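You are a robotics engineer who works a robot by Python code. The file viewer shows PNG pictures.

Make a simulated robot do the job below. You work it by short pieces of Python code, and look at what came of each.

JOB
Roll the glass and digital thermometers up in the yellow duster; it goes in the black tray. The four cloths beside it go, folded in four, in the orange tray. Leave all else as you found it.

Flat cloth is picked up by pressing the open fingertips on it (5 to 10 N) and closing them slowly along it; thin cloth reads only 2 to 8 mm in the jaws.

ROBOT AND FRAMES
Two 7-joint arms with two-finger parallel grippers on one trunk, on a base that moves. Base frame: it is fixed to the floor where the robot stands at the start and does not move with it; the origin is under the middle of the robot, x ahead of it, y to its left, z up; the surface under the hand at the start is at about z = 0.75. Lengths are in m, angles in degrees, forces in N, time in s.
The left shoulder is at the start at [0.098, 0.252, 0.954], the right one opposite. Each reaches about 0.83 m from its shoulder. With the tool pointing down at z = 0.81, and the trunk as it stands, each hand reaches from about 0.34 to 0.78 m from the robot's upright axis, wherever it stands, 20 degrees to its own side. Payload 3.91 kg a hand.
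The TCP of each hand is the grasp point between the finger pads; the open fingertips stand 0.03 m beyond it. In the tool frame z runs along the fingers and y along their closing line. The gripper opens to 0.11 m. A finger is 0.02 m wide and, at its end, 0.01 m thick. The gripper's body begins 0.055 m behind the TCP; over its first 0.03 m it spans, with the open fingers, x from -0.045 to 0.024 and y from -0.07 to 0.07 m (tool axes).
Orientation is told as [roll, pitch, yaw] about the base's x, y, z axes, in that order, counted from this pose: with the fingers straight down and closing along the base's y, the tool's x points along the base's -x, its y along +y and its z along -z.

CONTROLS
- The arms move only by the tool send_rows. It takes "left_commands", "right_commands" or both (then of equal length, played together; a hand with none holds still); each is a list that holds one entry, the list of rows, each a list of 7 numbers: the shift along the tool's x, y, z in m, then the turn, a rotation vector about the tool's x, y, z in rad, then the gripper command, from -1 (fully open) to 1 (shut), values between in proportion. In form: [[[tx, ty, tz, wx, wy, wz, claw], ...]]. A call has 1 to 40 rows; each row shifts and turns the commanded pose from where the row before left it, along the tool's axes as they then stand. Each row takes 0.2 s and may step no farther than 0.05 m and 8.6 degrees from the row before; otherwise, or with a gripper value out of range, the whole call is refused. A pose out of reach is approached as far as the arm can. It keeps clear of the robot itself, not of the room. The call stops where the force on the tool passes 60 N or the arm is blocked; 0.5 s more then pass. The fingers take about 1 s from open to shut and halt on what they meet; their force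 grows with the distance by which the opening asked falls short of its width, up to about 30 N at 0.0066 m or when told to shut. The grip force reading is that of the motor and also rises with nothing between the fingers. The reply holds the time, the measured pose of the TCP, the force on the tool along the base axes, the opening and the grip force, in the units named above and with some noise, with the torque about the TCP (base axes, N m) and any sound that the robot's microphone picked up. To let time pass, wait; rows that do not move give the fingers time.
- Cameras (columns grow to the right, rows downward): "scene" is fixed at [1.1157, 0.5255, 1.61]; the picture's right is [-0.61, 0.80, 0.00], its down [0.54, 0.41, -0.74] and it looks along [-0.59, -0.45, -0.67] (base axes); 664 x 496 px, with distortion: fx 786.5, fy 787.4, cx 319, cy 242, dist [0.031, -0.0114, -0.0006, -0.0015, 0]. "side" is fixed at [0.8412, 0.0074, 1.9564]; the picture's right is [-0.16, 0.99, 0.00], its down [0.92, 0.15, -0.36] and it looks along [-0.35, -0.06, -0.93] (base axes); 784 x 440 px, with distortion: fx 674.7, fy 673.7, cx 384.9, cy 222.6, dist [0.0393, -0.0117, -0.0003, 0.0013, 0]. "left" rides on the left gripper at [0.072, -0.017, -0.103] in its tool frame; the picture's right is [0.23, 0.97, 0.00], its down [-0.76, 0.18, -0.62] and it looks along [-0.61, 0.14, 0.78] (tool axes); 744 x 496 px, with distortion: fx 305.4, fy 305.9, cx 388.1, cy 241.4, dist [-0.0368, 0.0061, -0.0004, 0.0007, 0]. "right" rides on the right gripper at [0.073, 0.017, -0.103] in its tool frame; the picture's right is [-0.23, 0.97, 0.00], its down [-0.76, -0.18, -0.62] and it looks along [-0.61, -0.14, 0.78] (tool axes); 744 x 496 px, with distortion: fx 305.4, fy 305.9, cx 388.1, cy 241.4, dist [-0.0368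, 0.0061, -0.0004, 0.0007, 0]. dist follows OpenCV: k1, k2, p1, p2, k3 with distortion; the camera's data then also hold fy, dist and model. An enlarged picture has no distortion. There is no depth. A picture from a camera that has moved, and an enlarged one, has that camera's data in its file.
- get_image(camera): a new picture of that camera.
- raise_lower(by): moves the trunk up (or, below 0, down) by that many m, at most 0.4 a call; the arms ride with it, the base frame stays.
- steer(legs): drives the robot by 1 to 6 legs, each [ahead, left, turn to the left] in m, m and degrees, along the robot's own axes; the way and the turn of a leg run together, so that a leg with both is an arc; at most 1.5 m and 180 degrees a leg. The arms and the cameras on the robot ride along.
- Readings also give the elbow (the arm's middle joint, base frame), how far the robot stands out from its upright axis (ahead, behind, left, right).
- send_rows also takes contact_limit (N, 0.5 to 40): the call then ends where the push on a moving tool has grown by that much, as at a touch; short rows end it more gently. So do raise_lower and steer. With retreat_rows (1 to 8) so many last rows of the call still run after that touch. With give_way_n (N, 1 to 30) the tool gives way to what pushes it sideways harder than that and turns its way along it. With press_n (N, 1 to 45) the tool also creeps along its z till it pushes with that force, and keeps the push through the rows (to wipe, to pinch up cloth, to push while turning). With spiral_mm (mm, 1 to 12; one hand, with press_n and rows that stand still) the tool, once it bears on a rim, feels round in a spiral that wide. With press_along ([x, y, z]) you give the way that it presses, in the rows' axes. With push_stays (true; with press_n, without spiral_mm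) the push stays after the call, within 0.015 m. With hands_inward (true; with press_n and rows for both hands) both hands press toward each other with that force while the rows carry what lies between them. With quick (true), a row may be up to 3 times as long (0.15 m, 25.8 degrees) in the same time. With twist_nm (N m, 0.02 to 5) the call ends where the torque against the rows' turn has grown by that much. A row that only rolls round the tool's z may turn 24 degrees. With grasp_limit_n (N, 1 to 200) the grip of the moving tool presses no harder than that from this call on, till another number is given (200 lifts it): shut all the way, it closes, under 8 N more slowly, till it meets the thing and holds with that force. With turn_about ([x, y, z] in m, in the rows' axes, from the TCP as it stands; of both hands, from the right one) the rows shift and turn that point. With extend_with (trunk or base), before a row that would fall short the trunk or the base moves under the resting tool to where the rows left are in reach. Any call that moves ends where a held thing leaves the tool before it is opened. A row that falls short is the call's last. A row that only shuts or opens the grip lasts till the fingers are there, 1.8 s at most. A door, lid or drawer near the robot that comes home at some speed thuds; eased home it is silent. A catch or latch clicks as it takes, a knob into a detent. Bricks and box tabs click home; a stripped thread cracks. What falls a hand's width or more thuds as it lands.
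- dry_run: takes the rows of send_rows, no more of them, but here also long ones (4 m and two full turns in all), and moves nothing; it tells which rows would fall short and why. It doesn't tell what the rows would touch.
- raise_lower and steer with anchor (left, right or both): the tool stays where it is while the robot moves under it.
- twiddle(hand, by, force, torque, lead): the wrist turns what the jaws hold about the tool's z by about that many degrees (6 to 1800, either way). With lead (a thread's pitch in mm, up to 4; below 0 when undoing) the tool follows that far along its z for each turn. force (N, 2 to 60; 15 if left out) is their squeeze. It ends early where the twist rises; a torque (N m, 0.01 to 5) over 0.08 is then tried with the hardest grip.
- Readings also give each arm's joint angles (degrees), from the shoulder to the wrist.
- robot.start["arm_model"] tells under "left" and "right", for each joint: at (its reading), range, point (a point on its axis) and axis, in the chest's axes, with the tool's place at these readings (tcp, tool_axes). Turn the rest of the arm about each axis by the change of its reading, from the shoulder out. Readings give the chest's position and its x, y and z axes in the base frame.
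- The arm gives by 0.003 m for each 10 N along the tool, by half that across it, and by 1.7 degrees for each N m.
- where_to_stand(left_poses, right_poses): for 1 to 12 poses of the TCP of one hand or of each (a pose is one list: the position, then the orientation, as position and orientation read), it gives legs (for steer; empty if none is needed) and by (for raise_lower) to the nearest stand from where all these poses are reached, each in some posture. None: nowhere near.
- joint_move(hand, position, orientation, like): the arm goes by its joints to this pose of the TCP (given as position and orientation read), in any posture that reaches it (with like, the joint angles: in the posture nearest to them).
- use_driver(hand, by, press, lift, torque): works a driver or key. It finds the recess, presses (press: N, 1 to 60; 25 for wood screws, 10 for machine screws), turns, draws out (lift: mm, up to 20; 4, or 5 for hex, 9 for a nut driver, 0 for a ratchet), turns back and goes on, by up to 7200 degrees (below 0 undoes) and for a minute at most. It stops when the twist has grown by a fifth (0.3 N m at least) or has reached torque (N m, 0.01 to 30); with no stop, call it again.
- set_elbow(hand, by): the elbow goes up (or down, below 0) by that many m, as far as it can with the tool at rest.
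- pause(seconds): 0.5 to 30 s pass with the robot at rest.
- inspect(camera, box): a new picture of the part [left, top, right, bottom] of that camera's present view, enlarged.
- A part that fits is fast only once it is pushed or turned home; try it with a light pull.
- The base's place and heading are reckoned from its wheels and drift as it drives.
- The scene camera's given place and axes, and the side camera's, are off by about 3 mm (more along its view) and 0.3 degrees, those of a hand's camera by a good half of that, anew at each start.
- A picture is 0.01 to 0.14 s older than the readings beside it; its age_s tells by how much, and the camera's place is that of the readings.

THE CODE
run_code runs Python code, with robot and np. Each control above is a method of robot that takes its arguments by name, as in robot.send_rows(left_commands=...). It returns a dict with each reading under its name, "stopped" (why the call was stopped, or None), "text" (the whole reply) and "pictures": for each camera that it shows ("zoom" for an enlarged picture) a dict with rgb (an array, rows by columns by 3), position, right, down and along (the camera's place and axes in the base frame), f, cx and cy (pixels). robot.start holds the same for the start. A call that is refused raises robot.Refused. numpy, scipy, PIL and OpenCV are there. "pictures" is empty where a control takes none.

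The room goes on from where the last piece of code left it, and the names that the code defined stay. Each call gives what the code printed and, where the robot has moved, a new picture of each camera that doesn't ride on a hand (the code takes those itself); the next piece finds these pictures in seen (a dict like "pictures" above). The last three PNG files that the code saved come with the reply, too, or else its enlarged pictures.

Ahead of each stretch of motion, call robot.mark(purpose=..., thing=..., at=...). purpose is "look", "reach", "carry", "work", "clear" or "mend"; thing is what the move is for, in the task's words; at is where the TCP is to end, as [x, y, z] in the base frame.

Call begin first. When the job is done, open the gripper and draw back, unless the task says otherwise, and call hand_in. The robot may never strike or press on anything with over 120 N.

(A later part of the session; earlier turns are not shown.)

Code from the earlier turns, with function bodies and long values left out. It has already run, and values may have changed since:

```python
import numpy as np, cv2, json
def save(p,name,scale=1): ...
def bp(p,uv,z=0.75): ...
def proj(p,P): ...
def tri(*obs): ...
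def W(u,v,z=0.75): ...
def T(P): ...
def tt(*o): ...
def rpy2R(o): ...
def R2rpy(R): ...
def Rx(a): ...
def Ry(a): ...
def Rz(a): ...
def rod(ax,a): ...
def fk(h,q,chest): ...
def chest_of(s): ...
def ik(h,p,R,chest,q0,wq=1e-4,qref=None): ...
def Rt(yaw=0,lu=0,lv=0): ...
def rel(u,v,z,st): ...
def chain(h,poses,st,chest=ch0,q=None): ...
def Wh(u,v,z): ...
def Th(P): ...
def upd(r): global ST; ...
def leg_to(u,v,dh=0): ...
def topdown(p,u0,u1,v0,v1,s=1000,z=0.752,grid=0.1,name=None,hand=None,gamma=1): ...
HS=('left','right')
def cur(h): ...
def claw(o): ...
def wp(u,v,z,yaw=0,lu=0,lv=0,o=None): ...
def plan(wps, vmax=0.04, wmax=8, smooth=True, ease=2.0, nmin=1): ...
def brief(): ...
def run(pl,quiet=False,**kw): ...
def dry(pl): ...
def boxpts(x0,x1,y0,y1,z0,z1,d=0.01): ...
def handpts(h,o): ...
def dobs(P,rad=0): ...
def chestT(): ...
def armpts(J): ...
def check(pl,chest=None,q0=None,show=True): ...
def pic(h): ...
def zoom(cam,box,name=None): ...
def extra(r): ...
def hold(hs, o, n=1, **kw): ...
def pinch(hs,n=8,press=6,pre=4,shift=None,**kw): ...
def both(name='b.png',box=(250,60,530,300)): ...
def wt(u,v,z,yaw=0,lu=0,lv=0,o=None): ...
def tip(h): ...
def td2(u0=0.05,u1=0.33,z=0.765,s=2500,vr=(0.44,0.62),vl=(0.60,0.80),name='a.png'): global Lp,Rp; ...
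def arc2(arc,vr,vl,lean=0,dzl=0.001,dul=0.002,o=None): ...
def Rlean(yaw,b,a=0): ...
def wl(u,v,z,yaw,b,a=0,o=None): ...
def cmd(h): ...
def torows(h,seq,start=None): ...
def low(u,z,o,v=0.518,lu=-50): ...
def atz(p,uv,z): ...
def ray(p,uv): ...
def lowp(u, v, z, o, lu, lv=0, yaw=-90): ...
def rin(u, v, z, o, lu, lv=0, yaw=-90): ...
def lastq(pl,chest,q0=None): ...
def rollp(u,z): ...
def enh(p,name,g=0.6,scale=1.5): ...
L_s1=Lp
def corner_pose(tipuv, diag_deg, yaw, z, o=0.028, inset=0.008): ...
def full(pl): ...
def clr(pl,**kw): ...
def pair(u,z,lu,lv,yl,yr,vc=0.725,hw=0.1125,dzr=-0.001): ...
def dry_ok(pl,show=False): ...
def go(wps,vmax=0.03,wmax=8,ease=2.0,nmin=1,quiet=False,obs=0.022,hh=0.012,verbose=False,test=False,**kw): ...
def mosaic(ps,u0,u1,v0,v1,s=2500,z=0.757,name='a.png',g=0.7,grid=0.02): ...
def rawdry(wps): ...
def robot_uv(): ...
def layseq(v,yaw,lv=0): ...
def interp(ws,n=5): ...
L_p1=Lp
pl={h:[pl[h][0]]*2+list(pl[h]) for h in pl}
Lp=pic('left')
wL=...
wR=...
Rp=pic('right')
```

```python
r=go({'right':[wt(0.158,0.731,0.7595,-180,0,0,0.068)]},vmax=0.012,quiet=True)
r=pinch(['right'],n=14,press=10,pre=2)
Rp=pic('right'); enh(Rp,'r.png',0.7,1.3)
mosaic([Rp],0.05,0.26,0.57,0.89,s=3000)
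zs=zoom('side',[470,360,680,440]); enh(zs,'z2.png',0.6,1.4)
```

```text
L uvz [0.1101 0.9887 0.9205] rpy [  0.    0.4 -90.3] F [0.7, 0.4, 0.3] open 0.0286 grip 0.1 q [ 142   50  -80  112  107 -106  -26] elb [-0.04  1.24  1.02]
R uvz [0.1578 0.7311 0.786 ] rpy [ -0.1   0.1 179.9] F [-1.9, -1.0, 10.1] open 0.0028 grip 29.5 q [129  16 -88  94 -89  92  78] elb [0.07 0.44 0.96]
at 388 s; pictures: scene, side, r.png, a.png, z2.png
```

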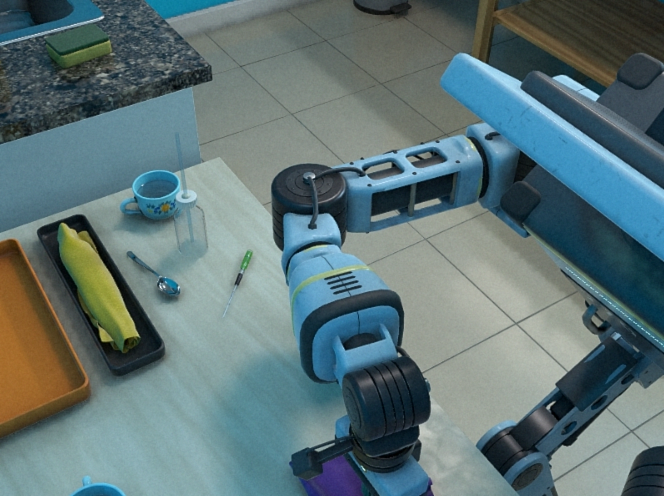

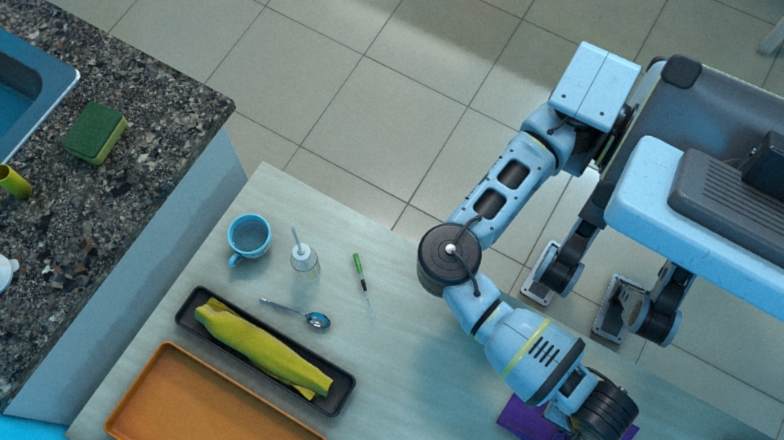

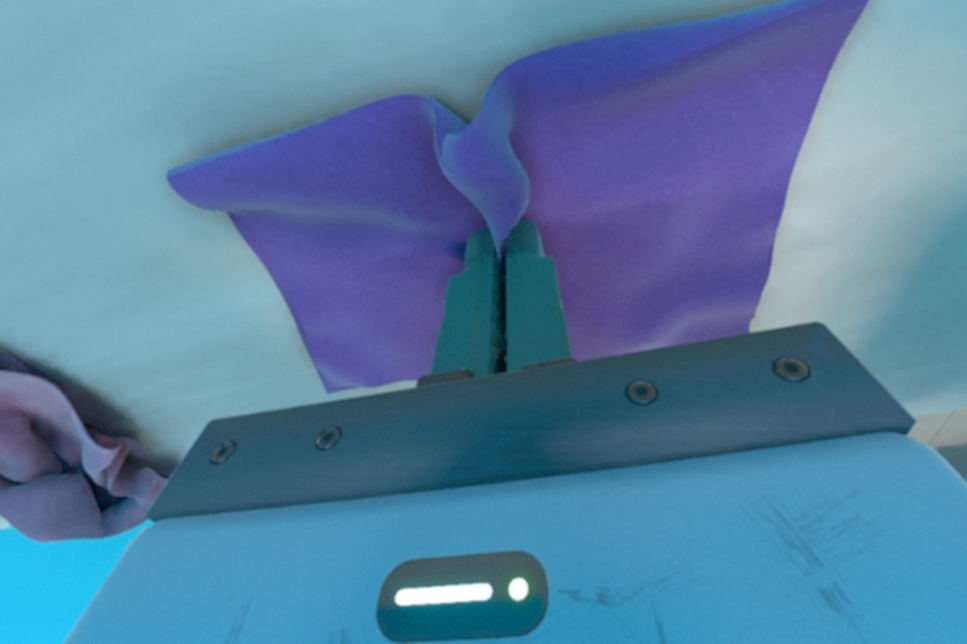

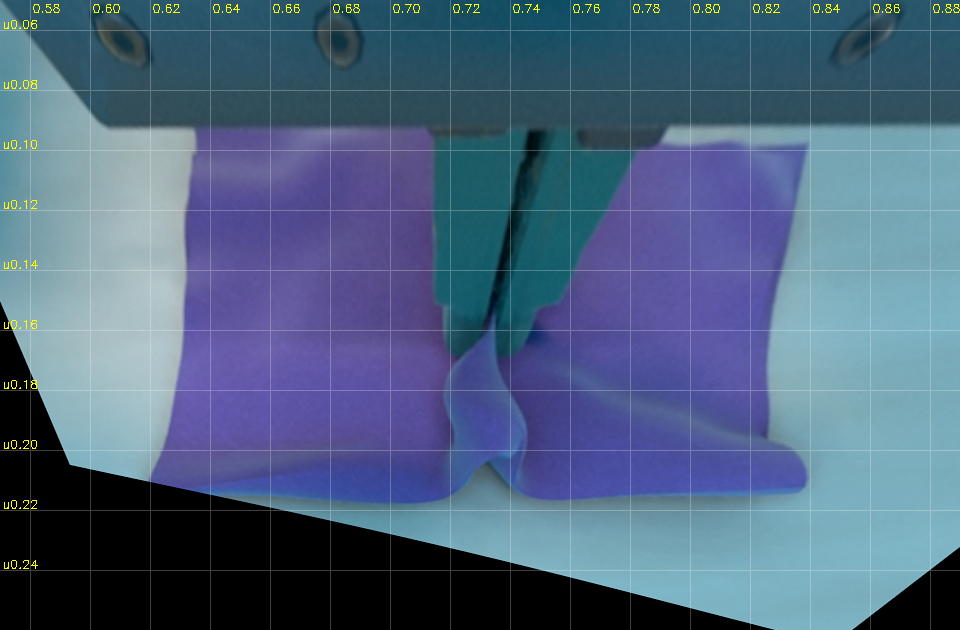

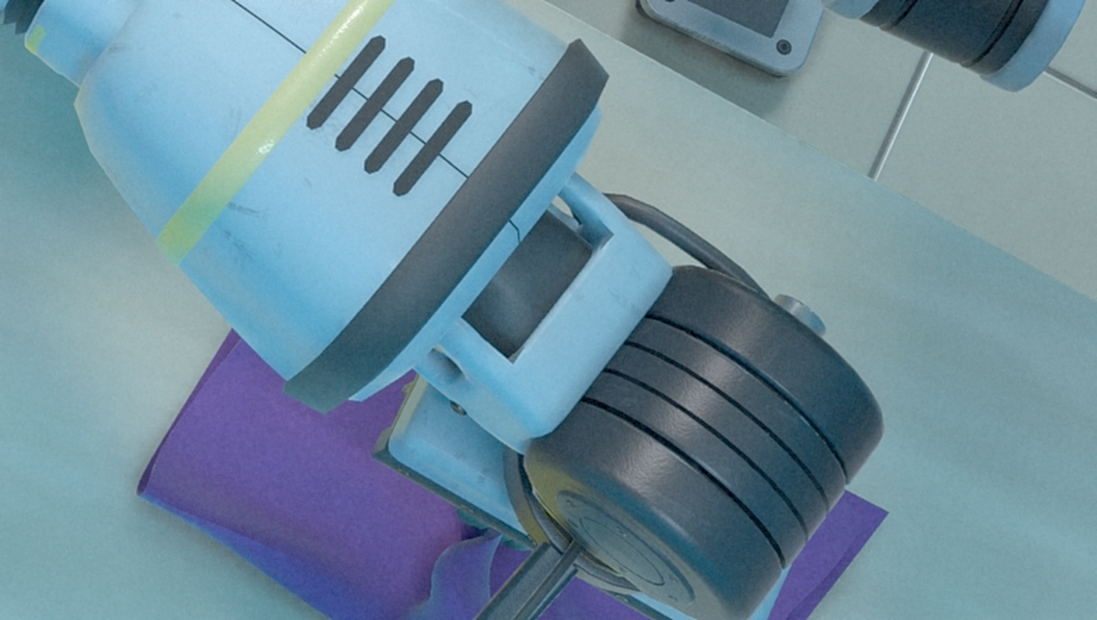

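```python
def carry_wps(v=0.305,lv=6):
    return [wt(0.158,0.731,0.86,-180,0,0,0),wt(0.22,0.60,0.925,-150,-10,3,0),wt(0.31,0.41,0.93,-110,-28,lv,0),wt(0.45,v+0.01,0.915,-90,-48,lv,0)]
def lay_wps(v=0.305,lv=6,z0=0.758):
    return [wt(0.53,v,z0+0.125,-90,-55,lv,0),wt(0.522,v,z0+0.09,-90,-53,lv,0),wt(0.478,v,z0+0.047,-90,-42,lv,0),wt(0.433,v,z0+0.012,-90,-30,lv,0)]
for lv in (0,10):
    pl=plan({'right':carry_wps(lv=lv)+lay_wps(lv=lv)},vmax=0.04,wmax=8.3,ease=1.0)
    print(len(pl['right'])); print(clr(pl)['text']); dry_ok(pl,True)
```

```text
23
right hand {} arm {'straw': 0.051, 'cap': 0.071, 'bottle': 0.079} zmin 0.765 ikerr 0.0004 qmin [ 125.   14.  -87.   11. -106.   43. -108.] qmax [144.  52. -72.  93. -80. 106.  78.]
left hand {} arm {} zmin 0.890 ikerr 0.0000 qmin [ 142.   51.  -80.  112.  107. -106.  -26.] qmax [ 142.   51.  -80.  112.  107. -106.  -26.]
hand-hand 0.156

dry 23 every row is in reach

23
right hand {} arm {'straw': 0.072} zmin 0.763 ikerr 0.0000 qmin [ 128.   14.  -89.   28. -115.   42.  -78.] qmax [145.  49. -80.  93. -80. 106.  78.]
left hand {} arm {} zmin 0.890 ikerr 0.0000 qmin [ 142.   51.  -80.  112.  107. -106.  -26.] qmax [ 142.   51.  -80.  112.  107. -106.  -26.]
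hand-hand 0.156

dry 23 every row is in reach
at 388 s; pictures: scene, side
```

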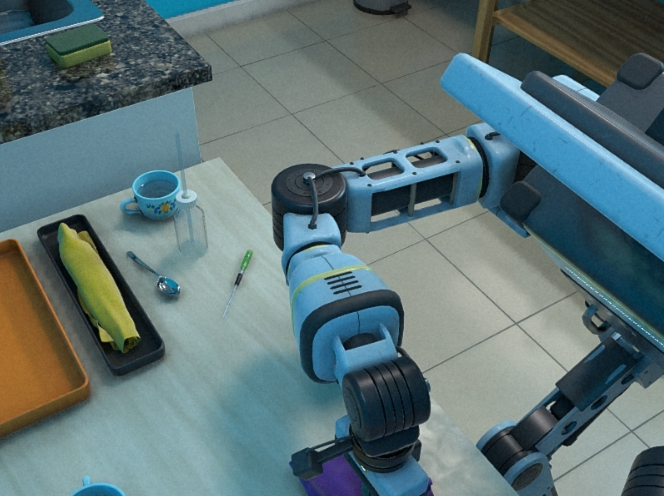

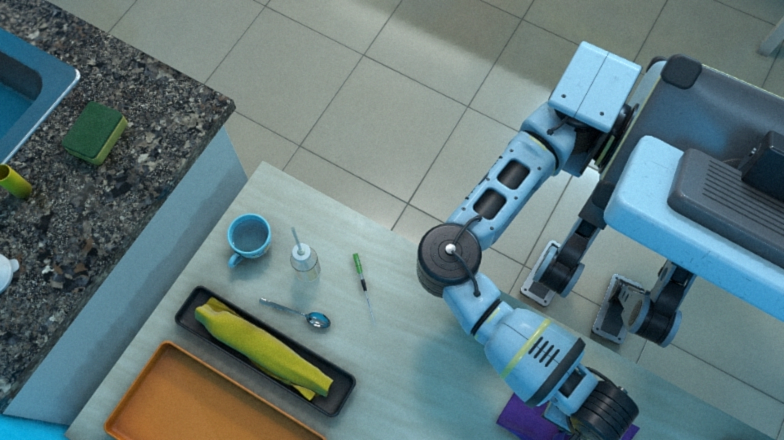

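```python
robot.mark(purpose='carry',thing='purple cloth',at=list(map(float,Wh(0.418,0.307,0.795))))
r=go({'right':[wt(0.158,0.731,0.80,-180,0,0,0),wt(0.165,0.715,0.885,-176,0,0,0),wt(0.22,0.60,0.925,-150,-10,2,0),wt(0.32,0.40,0.93,-108,-28,4,0),wt(0.40,0.33,0.915,-94,-41,4,0)]},vmax=0.03,wmax=7)
Rp=pic('right'); enh(Rp,'r.png',0.7,1.3)
Cp=pic('scene'); x,y=proj(Cp,W(0.40,0.33,0.87))[0]; print(x,y)
zc=zoom('scene',[0,int(y-110),200,int(y+110)]); enh(zc,'z1.png',0.6,1.3)
```

```text
rows 22 t 393.2
L uvz [0.1107 0.9888 0.9202] rpy [  0.    0.4 -90.3] F [0.6, 0.4, 0.3] open 0.0286 grip 0.0 q [ 142   51  -80  112  106 -106  -26] elb [-0.04  1.24  1.02]
R uvz [0.3817 0.3321 0.9352] rpy [ 40.9  -0.9 -95.9] F [-0.6, 0.4, 0.1] open 0.0025 grip 30.2 q [ 136   50  -82   71 -109   69  -61] elb [-0.03  0.26  1.  ]
43.89547297981363 313.7929689399582
at 395 s; pictures: scene, side, r.png, z1.png
```

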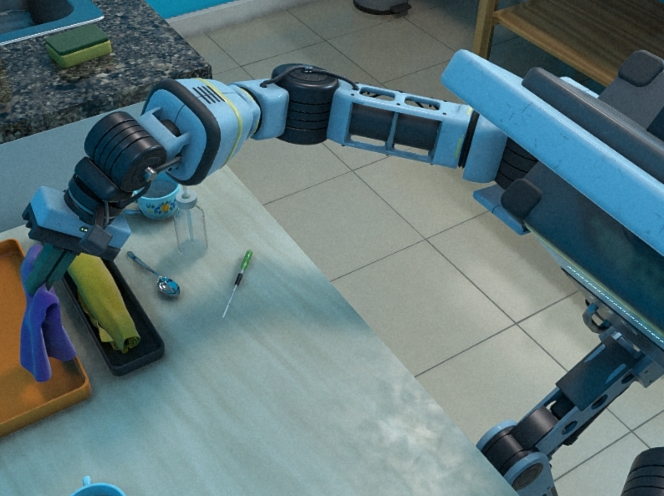

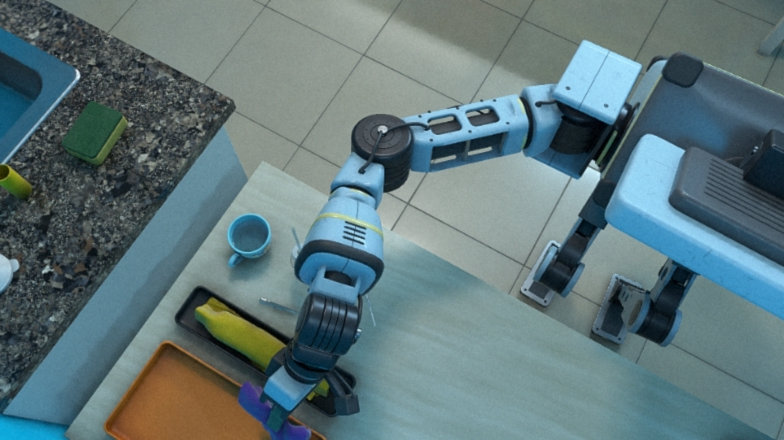

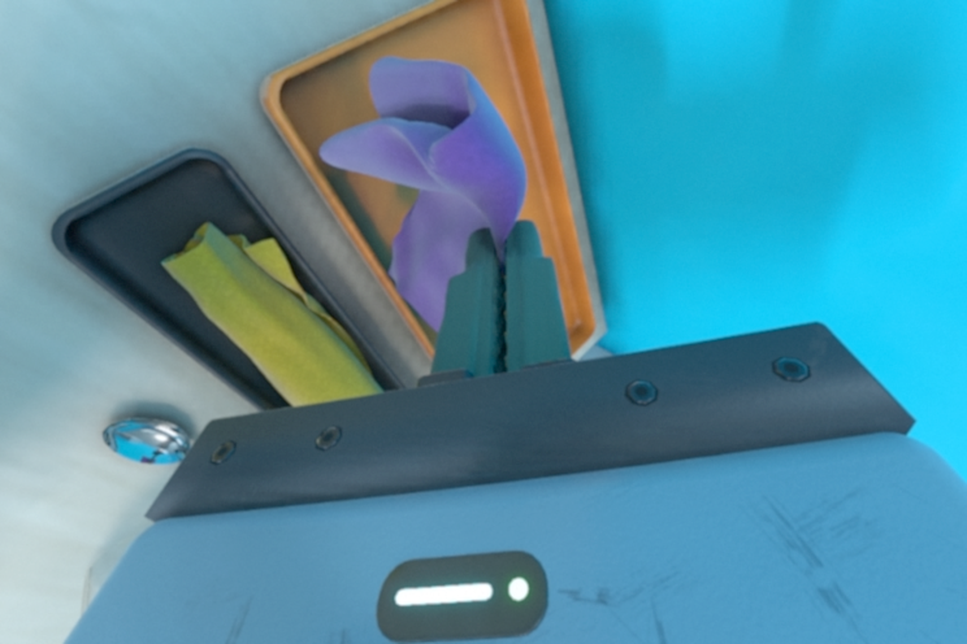

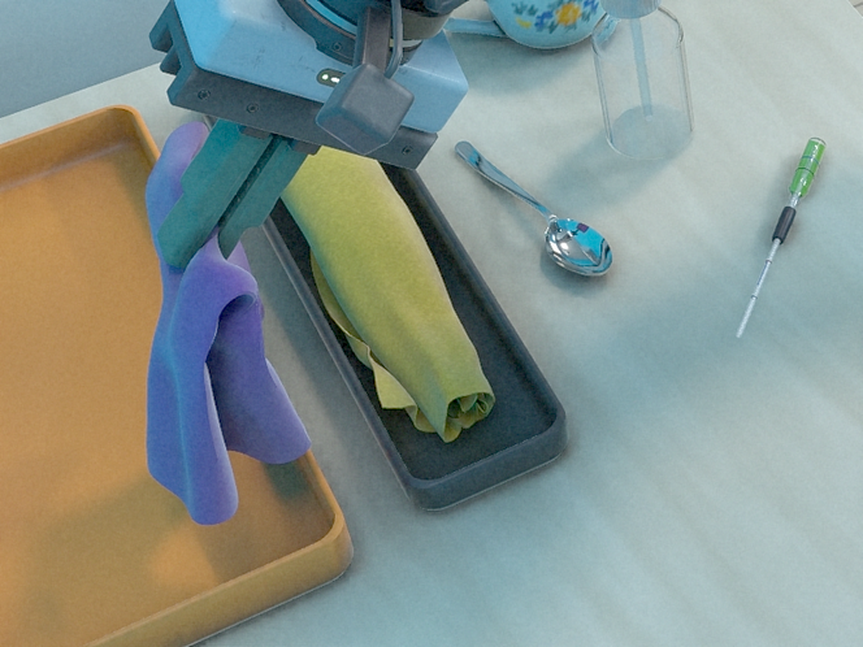

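```python
zs=zoom('side',[200,350,360,440]); enh(zs,'z2.png',0.6,1.3)
topdown(Rp,0.25,0.6,0.0,0.45,s=2000,z=0.777,grid=0.02,name='a.png',gamma=0.8)
pl=plan({'right':lay_wps(lv=4)},vmax=0.015,wmax=7)
print(clr(pl)['text']); dry_ok(pl,True)
```

```text
right hand {} arm {'straw': 0.059, 'cap': 0.078} zmin 0.764 ikerr 0.0000 qmin [ 125.   24.  -83.   17. -109.   42.  -96.] qmax [ 136.   49.  -76.   70. -102.   68.  -62.]
left hand {} arm {} zmin 0.890 ikerr 0.0000 qmin [ 142.   51.  -80.  112.  106. -106.  -26.] qmax [ 142.   51.  -80.  112.  106. -106.  -26.]
hand-hand 0.540

dry 21 every row is in reach
at 395 s; pictures: scene, side, z2.png, a.png
```

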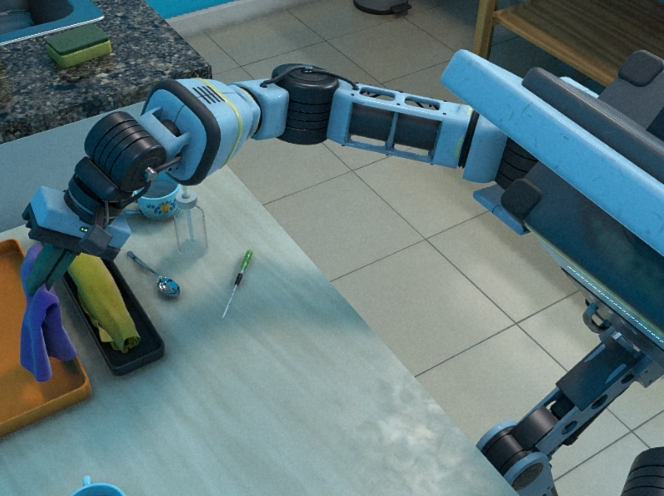

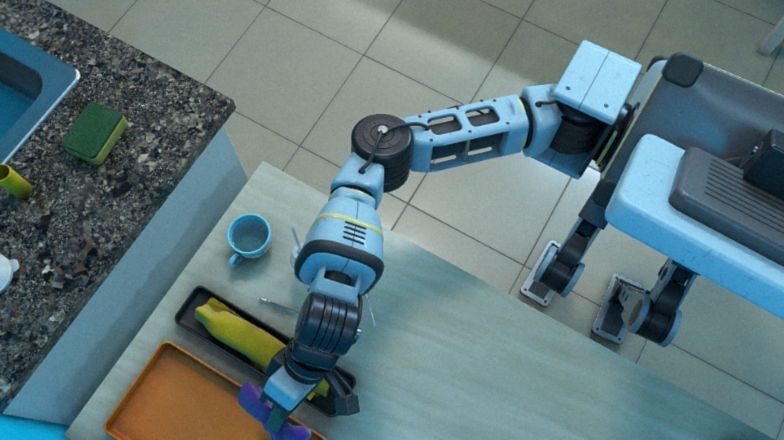

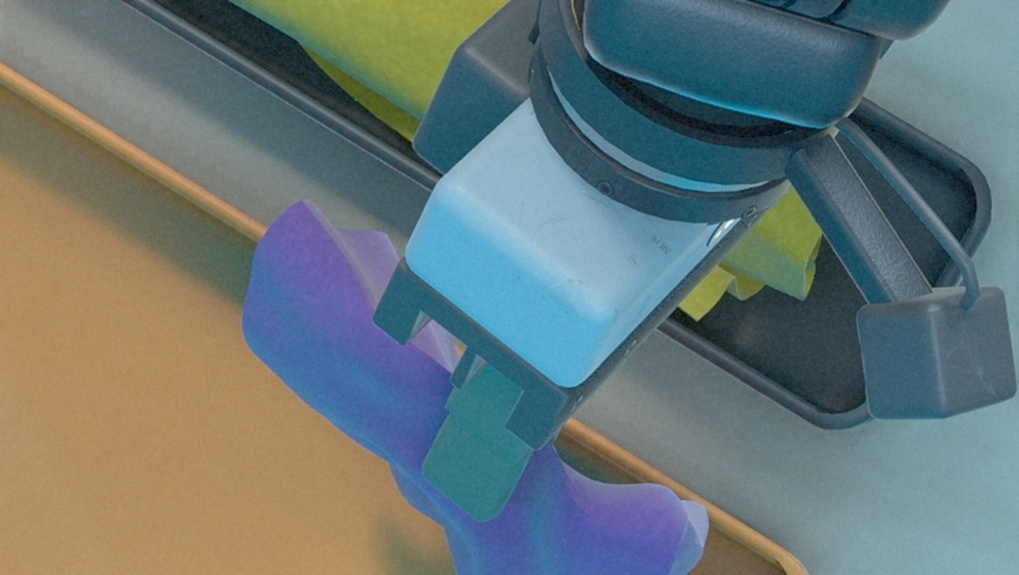

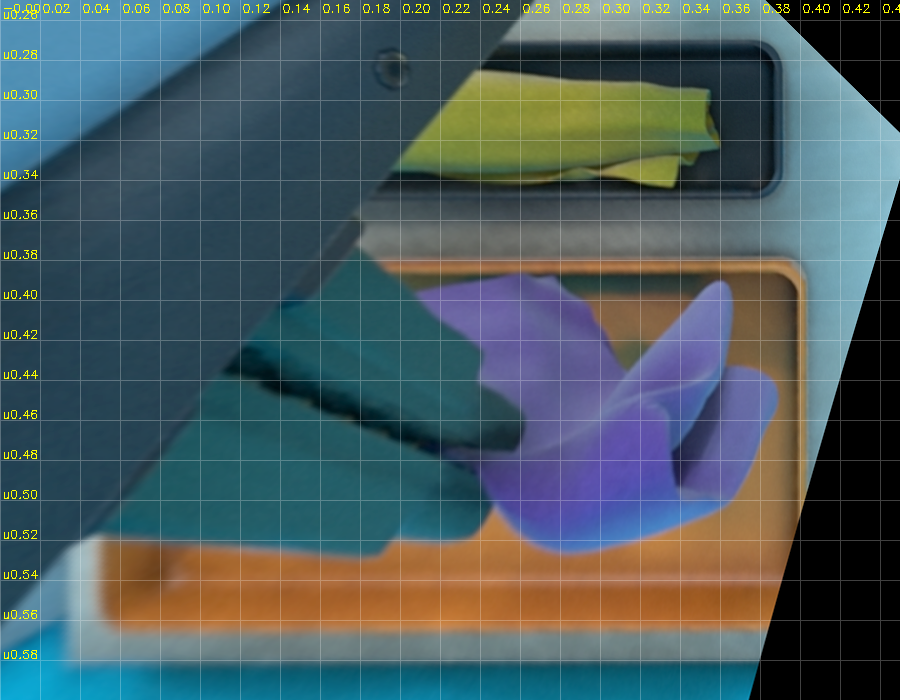

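```python
v_=0.31; lv=4; z0=0.758
w=[wt(0.485,v_,0.905,-90,-50,lv,0),wt(0.535,v_,z0+0.122,-90,-54,lv,0),wt(0.524,v_,z0+0.092,-90,-53,lv,0),wt(0.478,v_,z0+0.052,-90,-45,lv,0)]
r=go({'right':w},vmax=0.016,wmax=7)
Rp=pic('right'); enh(Rp,'r.png',0.7,1.3)
zc=zoom('scene',[0,250,150,450]); enh(zc,'z1.png',0.6,1.3)
```

```text
dry 17 right hand would fall short: row 10 (row 10: the arm is stretched; short by 0.006 m and 1.0 degrees; another posture of the arm reaches the last pose; with extend_with the robot looks for a place from which the rows are in reach)

right hand {} arm {'straw': 0.06} zmin 0.802 ikerr 0.0255 qmin [ 129.   17.  -82.    3. -110.   41. -107.] qmax [136.  50. -71.  70. -97.  69. -62.]
left hand {} arm {} zmin 0.890 ikerr 0.0000 qmin [ 142.   51.  -80.  112.  106. -106.  -26.] qmax [ 142.   51.  -80.  112.  106. -106.  -26.]
hand-hand 0.539

Traceback (most recent call last):
  File "code162", line 3, in <module>
    r=go({'right':w},vmax=0.016,wmax=7)
  File "code143", line 15, in go
    print(c['text']); raise RuntimeError('not run: clearance/IK')
                      ^^^^^^^^^^^^^^^^^^^^^^^^^^^^^^^^^^^^^^^^^^^
RuntimeError: not run: clearance/IK
at 395 s; pictures: scene, side
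```

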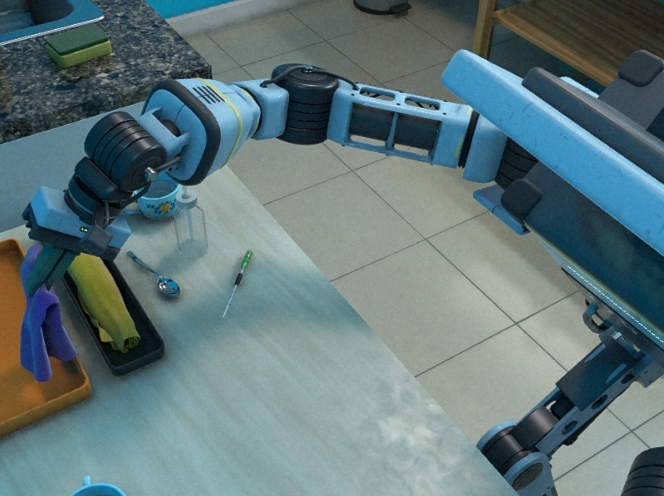

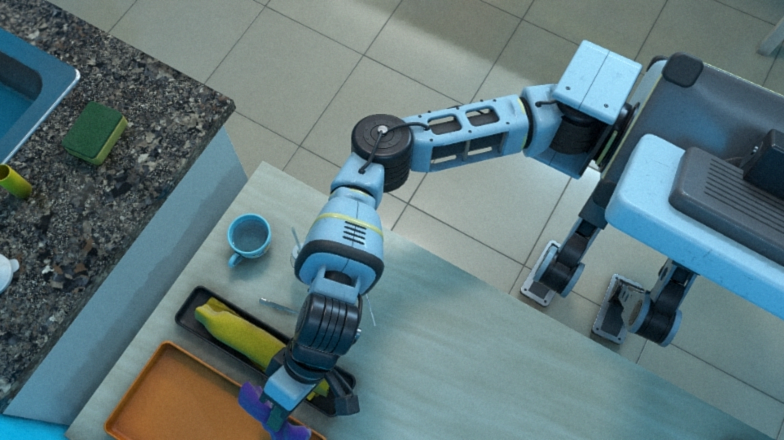

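```python
c0,Rc=chestT()
for d in ([0.025,0,0],[0.05,0,0]):
    d=np.array(d); check({h:[(np.array(cur(h)[0])+d,cur(h)[1],0.0)] for h in HS},chest=(c0+d,Rc))
r=robot.steer(legs=[[0.05,0,0]]); upd(r); print(r['stopped']); brief(); print(robot_uv())
Rp=pic('right')
topdown(Rp,0.25,0.6,0.0,0.45,s=2000,z=0.777,grid=0.02,name='a.png',gamma=0.8)
```

```text
left hand {} arm {} zmin 0.890 ikerr 0.0000 qmin [ 142.   51.  -80.  112.  106. -106.  -26.] qmax [ 142.   51.  -80.  112.  106. -106.  -26.]
right hand {} arm {'straw': 0.061} zmin 0.906 ikerr 0.0000 qmin [ 136.   50.  -82.   71. -109.   69.  -61.] qmax [ 136.   50.  -82.   71. -109.   69.  -61.]
hand-hand 0.536
left hand {} arm {} zmin 0.890 ikerr 0.0000 qmin [ 142.   51.  -80.  112.  106. -106.  -26.] qmax [ 142.   51.  -80.  112.  106. -106.  -26.]
right hand {} arm {'straw': 0.058} zmin 0.906 ikerr 0.0000 qmin [ 136.   50.  -82.   71. -109.   69.  -61.] qmax [ 136.   50.  -82.   71. -109.   69.  -61.]
hand-hand 0.536
None
L uvz [0.1617 0.9893 0.9201] rpy [ -0.1   0.4 -90.2] F [0.6, 0.5, 0.3] open 0.0286 grip 0.1 q [ 142   51  -80  112  106 -106  -26] elb [0.01 1.24 1.02]
R uvz [0.4332 0.333  0.9351] rpy [ 40.8  -0.8 -95.9] F [-0.7, 0.4, -0.3] open 0.0025 grip 30.1 q [ 136   50  -82   71 -109   69  -61] elb [0.02 0.26 1.  ]
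[-0.3099  0.7461]
at 396 s; pictures: scene, side, a.png
```

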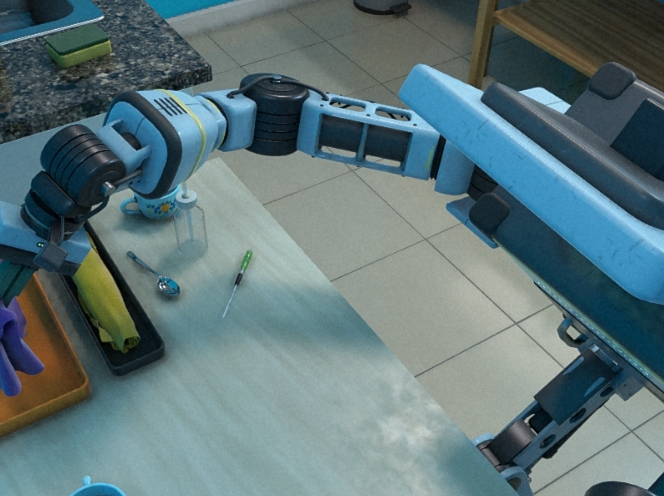

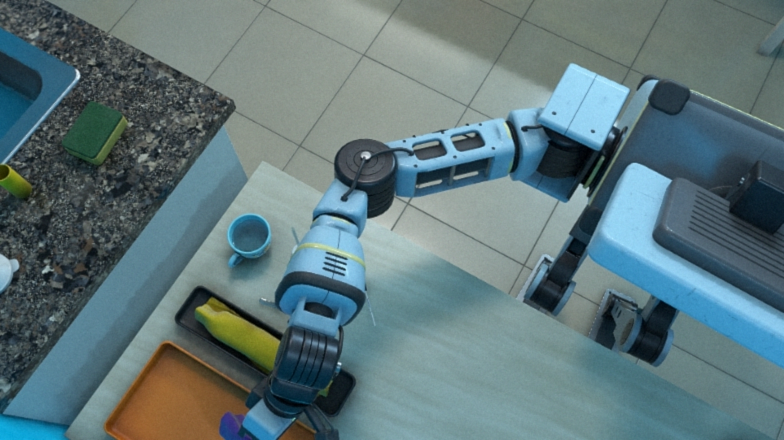

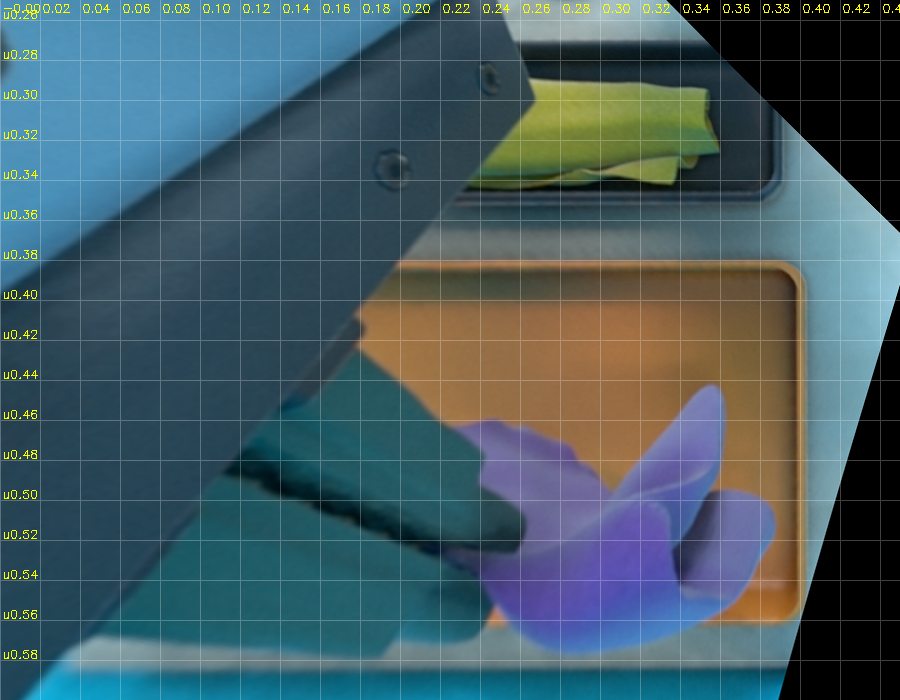

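```python
w=[wt(0.50,0.315,0.905,-90,-42,lv,0),wt(0.538,v_,z0+0.122,-90,-44,lv,0),wt(0.526,v_,z0+0.092,-90,-45,lv,0),wt(0.478,v_,z0+0.052,-90,-44,lv,0)]
r=go({'right':w},vmax=0.016,wmax=7,verbose=True)
Rp=pic('right'); enh(Rp,'r.png',0.7,1.3)
zc=zoom('scene',[0,250,150,450]); enh(zc,'z1.png',0.6,1.3)
```

```text
right hand {} arm {'straw': 0.036, 'cap': 0.067, 'bottle': 0.078} zmin 0.803 ikerr 0.0000 qmin [ 125.   34.  -84.   37. -113.   53.  -84.] qmax [ 136.   51.  -80.   70. -105.   69.  -62.]
left hand {} arm {} zmin 0.890 ikerr 0.0000 qmin [ 142.   51.  -80.  112.  106. -106.  -26.] qmax [ 142.   51.  -80.  112.  106. -106.  -26.]
hand-hand 0.539

rows 14 t 401.3
L uvz [0.1615 0.9894 0.9205] rpy [ -0.1   0.4 -90.2] F [0.6, 0.4, 0.3] open 0.0286 grip 0.1 q [ 142   51  -80  112  106 -106  -26] elb [0.01 1.24 1.02]
R uvz [0.4567 0.312  0.8321] rpy [ 44.3  -3.  -92.9] F [-0.7, 0.3, 0.2] open 0.0025 grip 30.1 q [ 125   51  -83   68 -114   54  -64] elb [0.02 0.26 0.95]
at 401 s; pictures: scene, side, r.png, z1.png
```

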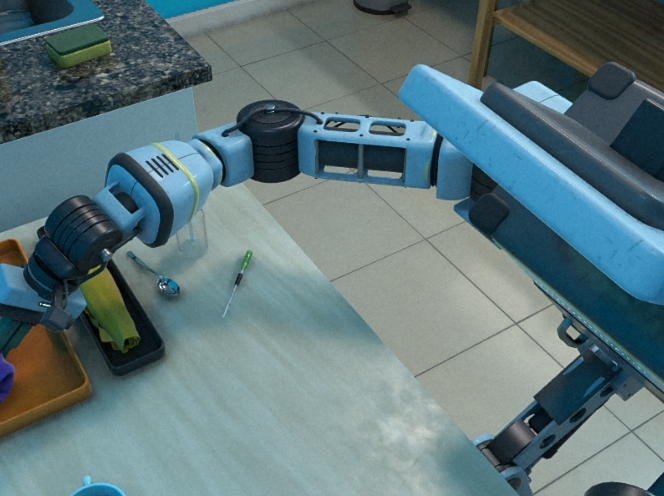

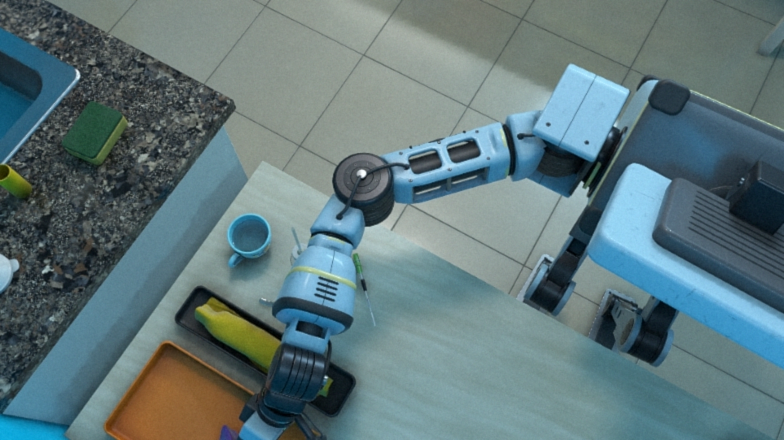

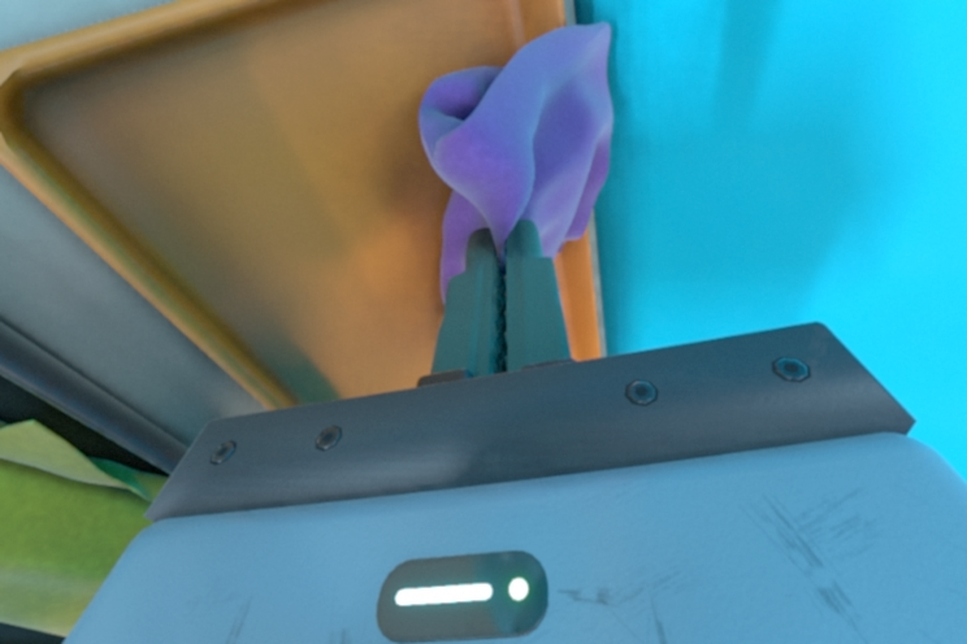

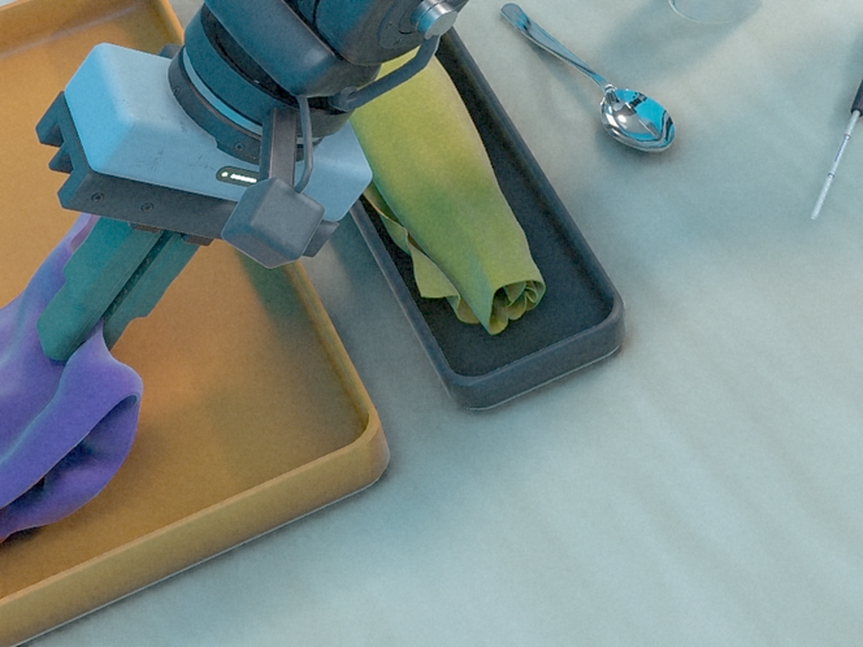

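```python
w=[wt(0.45,v_,z0+0.032,-90,-38,6,0),wt(0.426,v_,z0+0.016,-90,-32,8,0)]
r=go({'right':w},vmax=0.012,wmax=5,verbose=True)
Rp=pic('right'); enh(Rp,'r.png',0.7,1.3)
zc=zoom('scene',[0,250,150,450]); enh(zc,'z1.png',0.6,1.3)
```

```text
right hand {} arm {'straw': 0.035, 'cap': 0.064, 'bottle': 0.075} zmin 0.768 ikerr 0.0000 qmin [ 125.   51.  -86.   69. -114.   54.  -64.] qmax [ 125.   53.  -83.   75. -113.   66.  -61.]
left hand {} arm {} zmin 0.890 ikerr 0.0000 qmin [ 142.   51.  -80.  112.  106. -106.  -26.] qmax [ 142.   51.  -80.  112.  106. -106.  -26.]
hand-hand 0.550

rows 7 t 403.3
L uvz [0.1615 0.9894 0.9205] rpy [  0.    0.4 -90.2] F [0.6, 0.5, 0.3] open 0.0286 grip 0.0 q [ 142   51  -80  112  106 -106  -26] elb [0.01 1.24 1.02]
R uvz [0.4108 0.3142 0.7988] rpy [ 32.1  -6.6 -93.9] F [-0.7, 0.2, 0.0] open 0.0025 grip 30.7 q [ 125   53  -85   74 -113   66  -62] elb [0.02 0.25 0.95]
at 403 s; pictures: scene, side, r.png, z1.png
```

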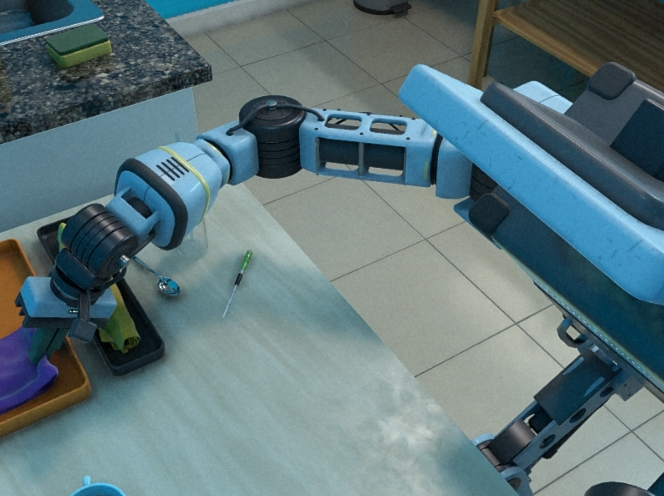

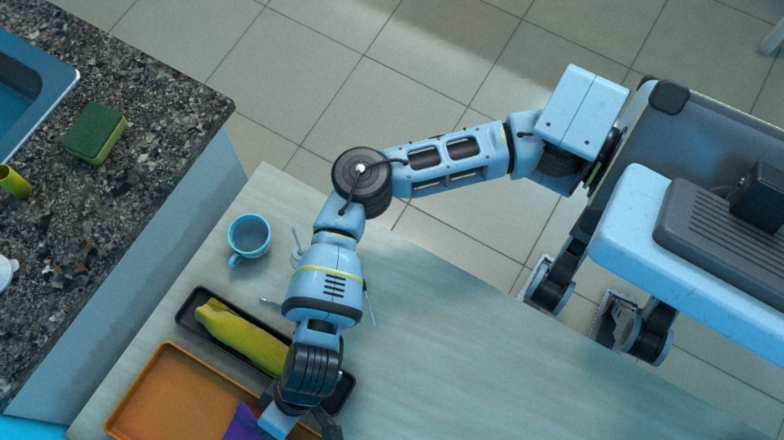

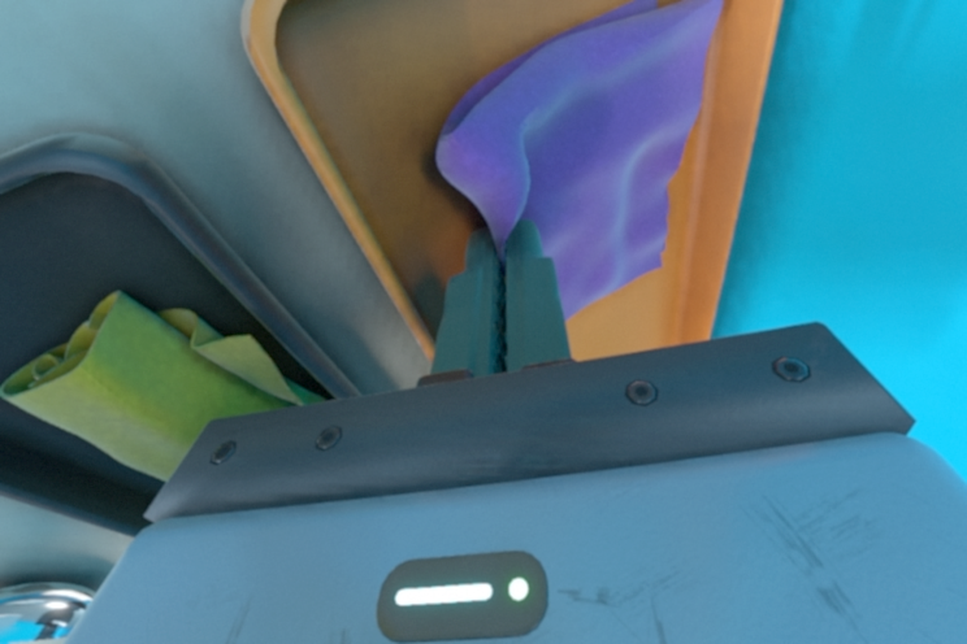

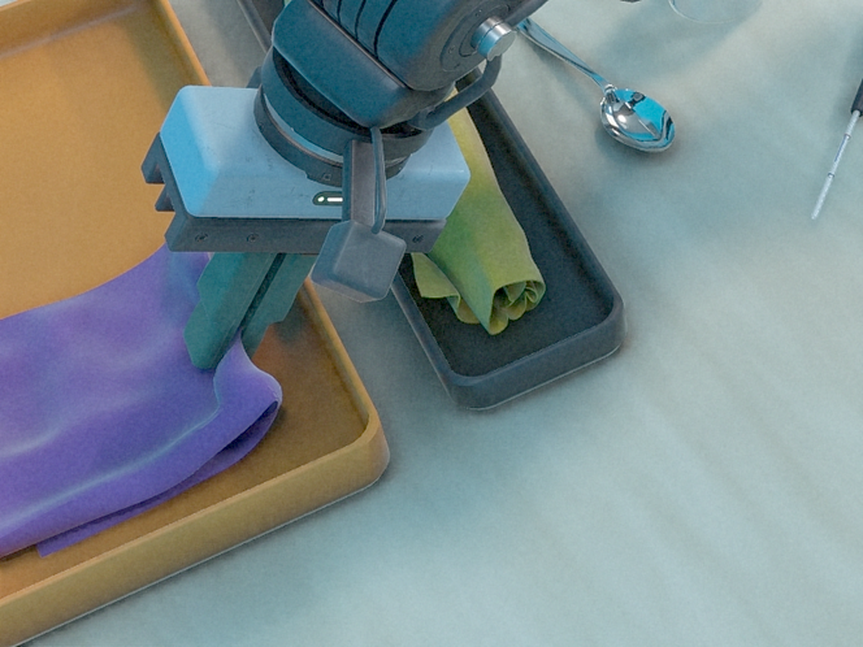

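```python
robot.mark(purpose='clear',thing='purple cloth',at=list(map(float,Wh(0.40,0.36,0.91))))
r=go({'right':[wt(0.427,v_,z0+0.0175,-90,-32,8,0.022)]},vmax=0.002,ease=1.0,nmin=3,quiet=True)
w=[wt(0.408,v_+0.003,z0+0.034,-90,-32,8,0.024),wt(0.395,v_+0.012,z0+0.07,-90,-29,8,0.026),wt(0.40,0.36,0.89,-90,-24,6,0.028)]
r=go({'right':w},vmax=0.02)
Rp=pic('right'); enh(Rp,'r.png',0.7,1.3)
topdown(Rp,0.36,0.58,0.2,0.42,s=3500,z=0.765,grid=0.02,name='a.png',gamma=0.7)
zc=zoom('scene',[0,280,130,450]); enh(zc,'z1.png',0.6,1.3)
```

```text
rows 9 t 406.3
L uvz [0.1615 0.9892 0.9205] rpy [  0.    0.4 -90.2] F [0.5, 0.5, 0.3] open 0.0286 grip 0.1 q [ 142   51  -80  112  106 -106  -26] elb [0.01 1.24 1.02]
R uvz [0.3884 0.364  0.9176] rpy [ 24.2  -6.  -92.9] F [-0.6, 0.2, 0.1] open 0.0277 grip 0.1 q [ 138   47  -83   73 -104   87  -63] elb [0.04 0.28 1.01]
at 406 s; pictures: scene, side, r.png, a.png, z1.png
```

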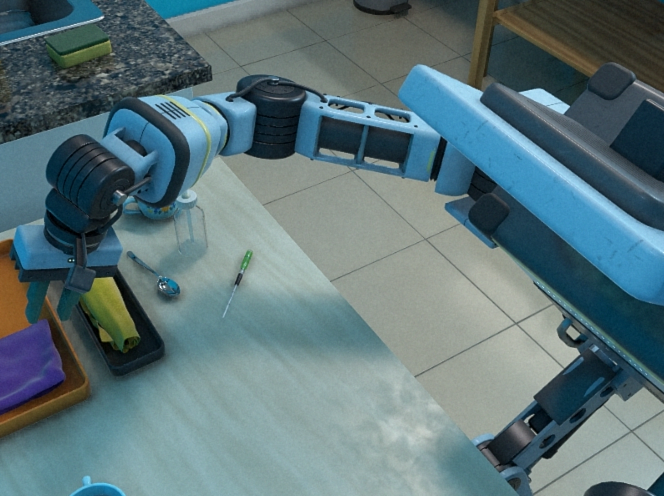

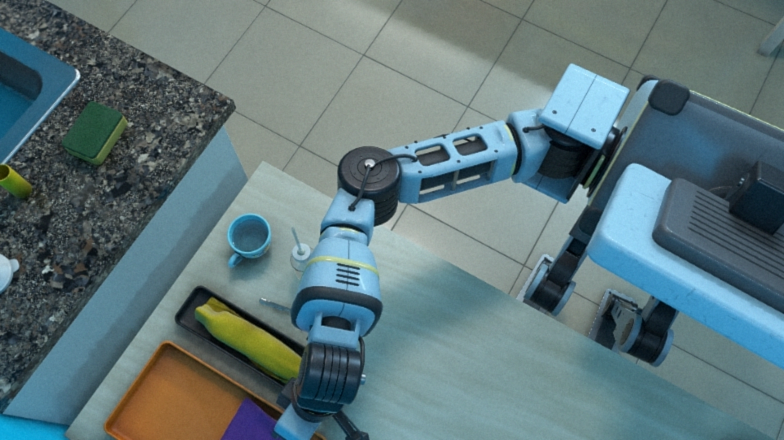

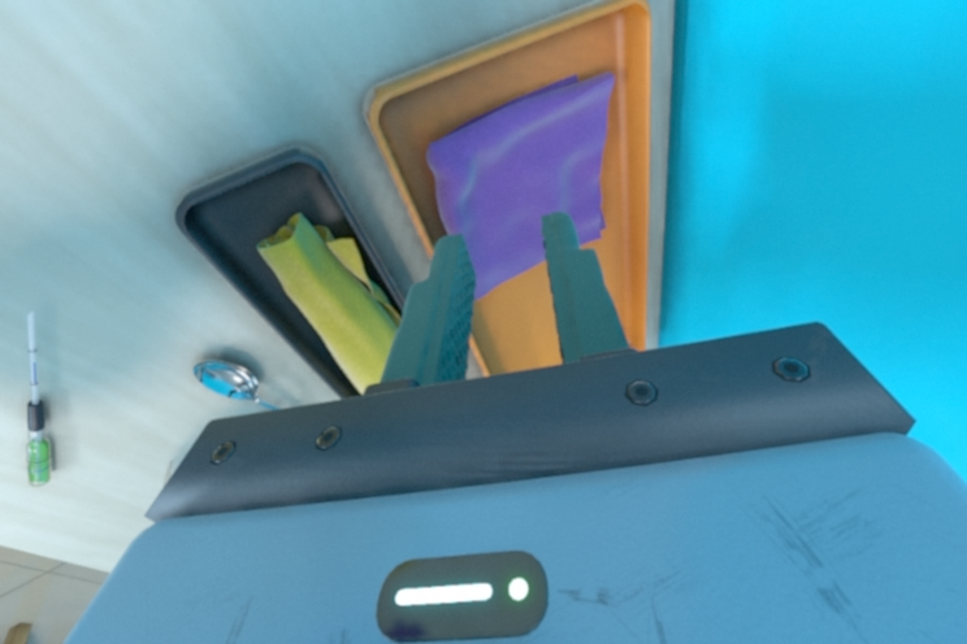

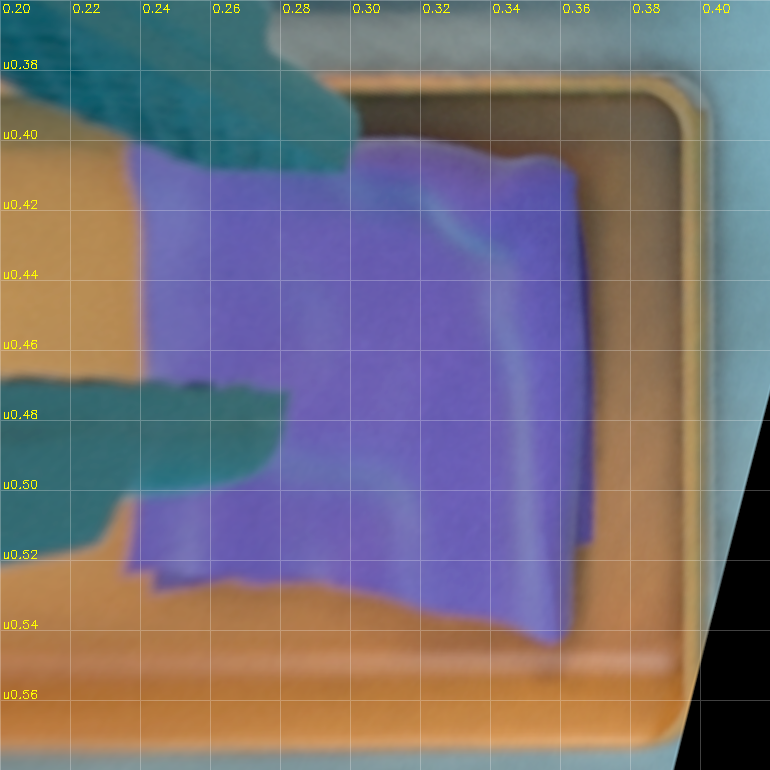

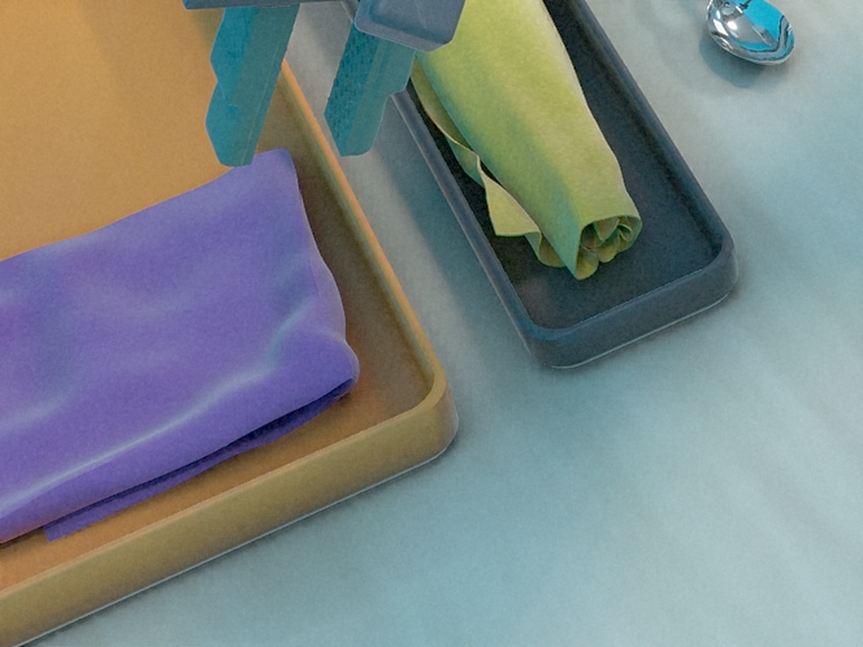

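```python
zl=zoom('left',[190,0,450,175]); enh(zl,'z1.png',0.6,1.6); zlp1=zl
topdown(L_p1,-0.02,0.22,0.92,1.16,s=4000,z=0.765,grid=0.02,name='a.png',gamma=0.6)
topdown(L_s1,-0.02,0.22,0.92,1.16,s=4000,z=0.765,grid=0.02,name='s.png',gamma=0.6)
```

```text
at 406 s; pictures: z1.png, a.png, s.png
```

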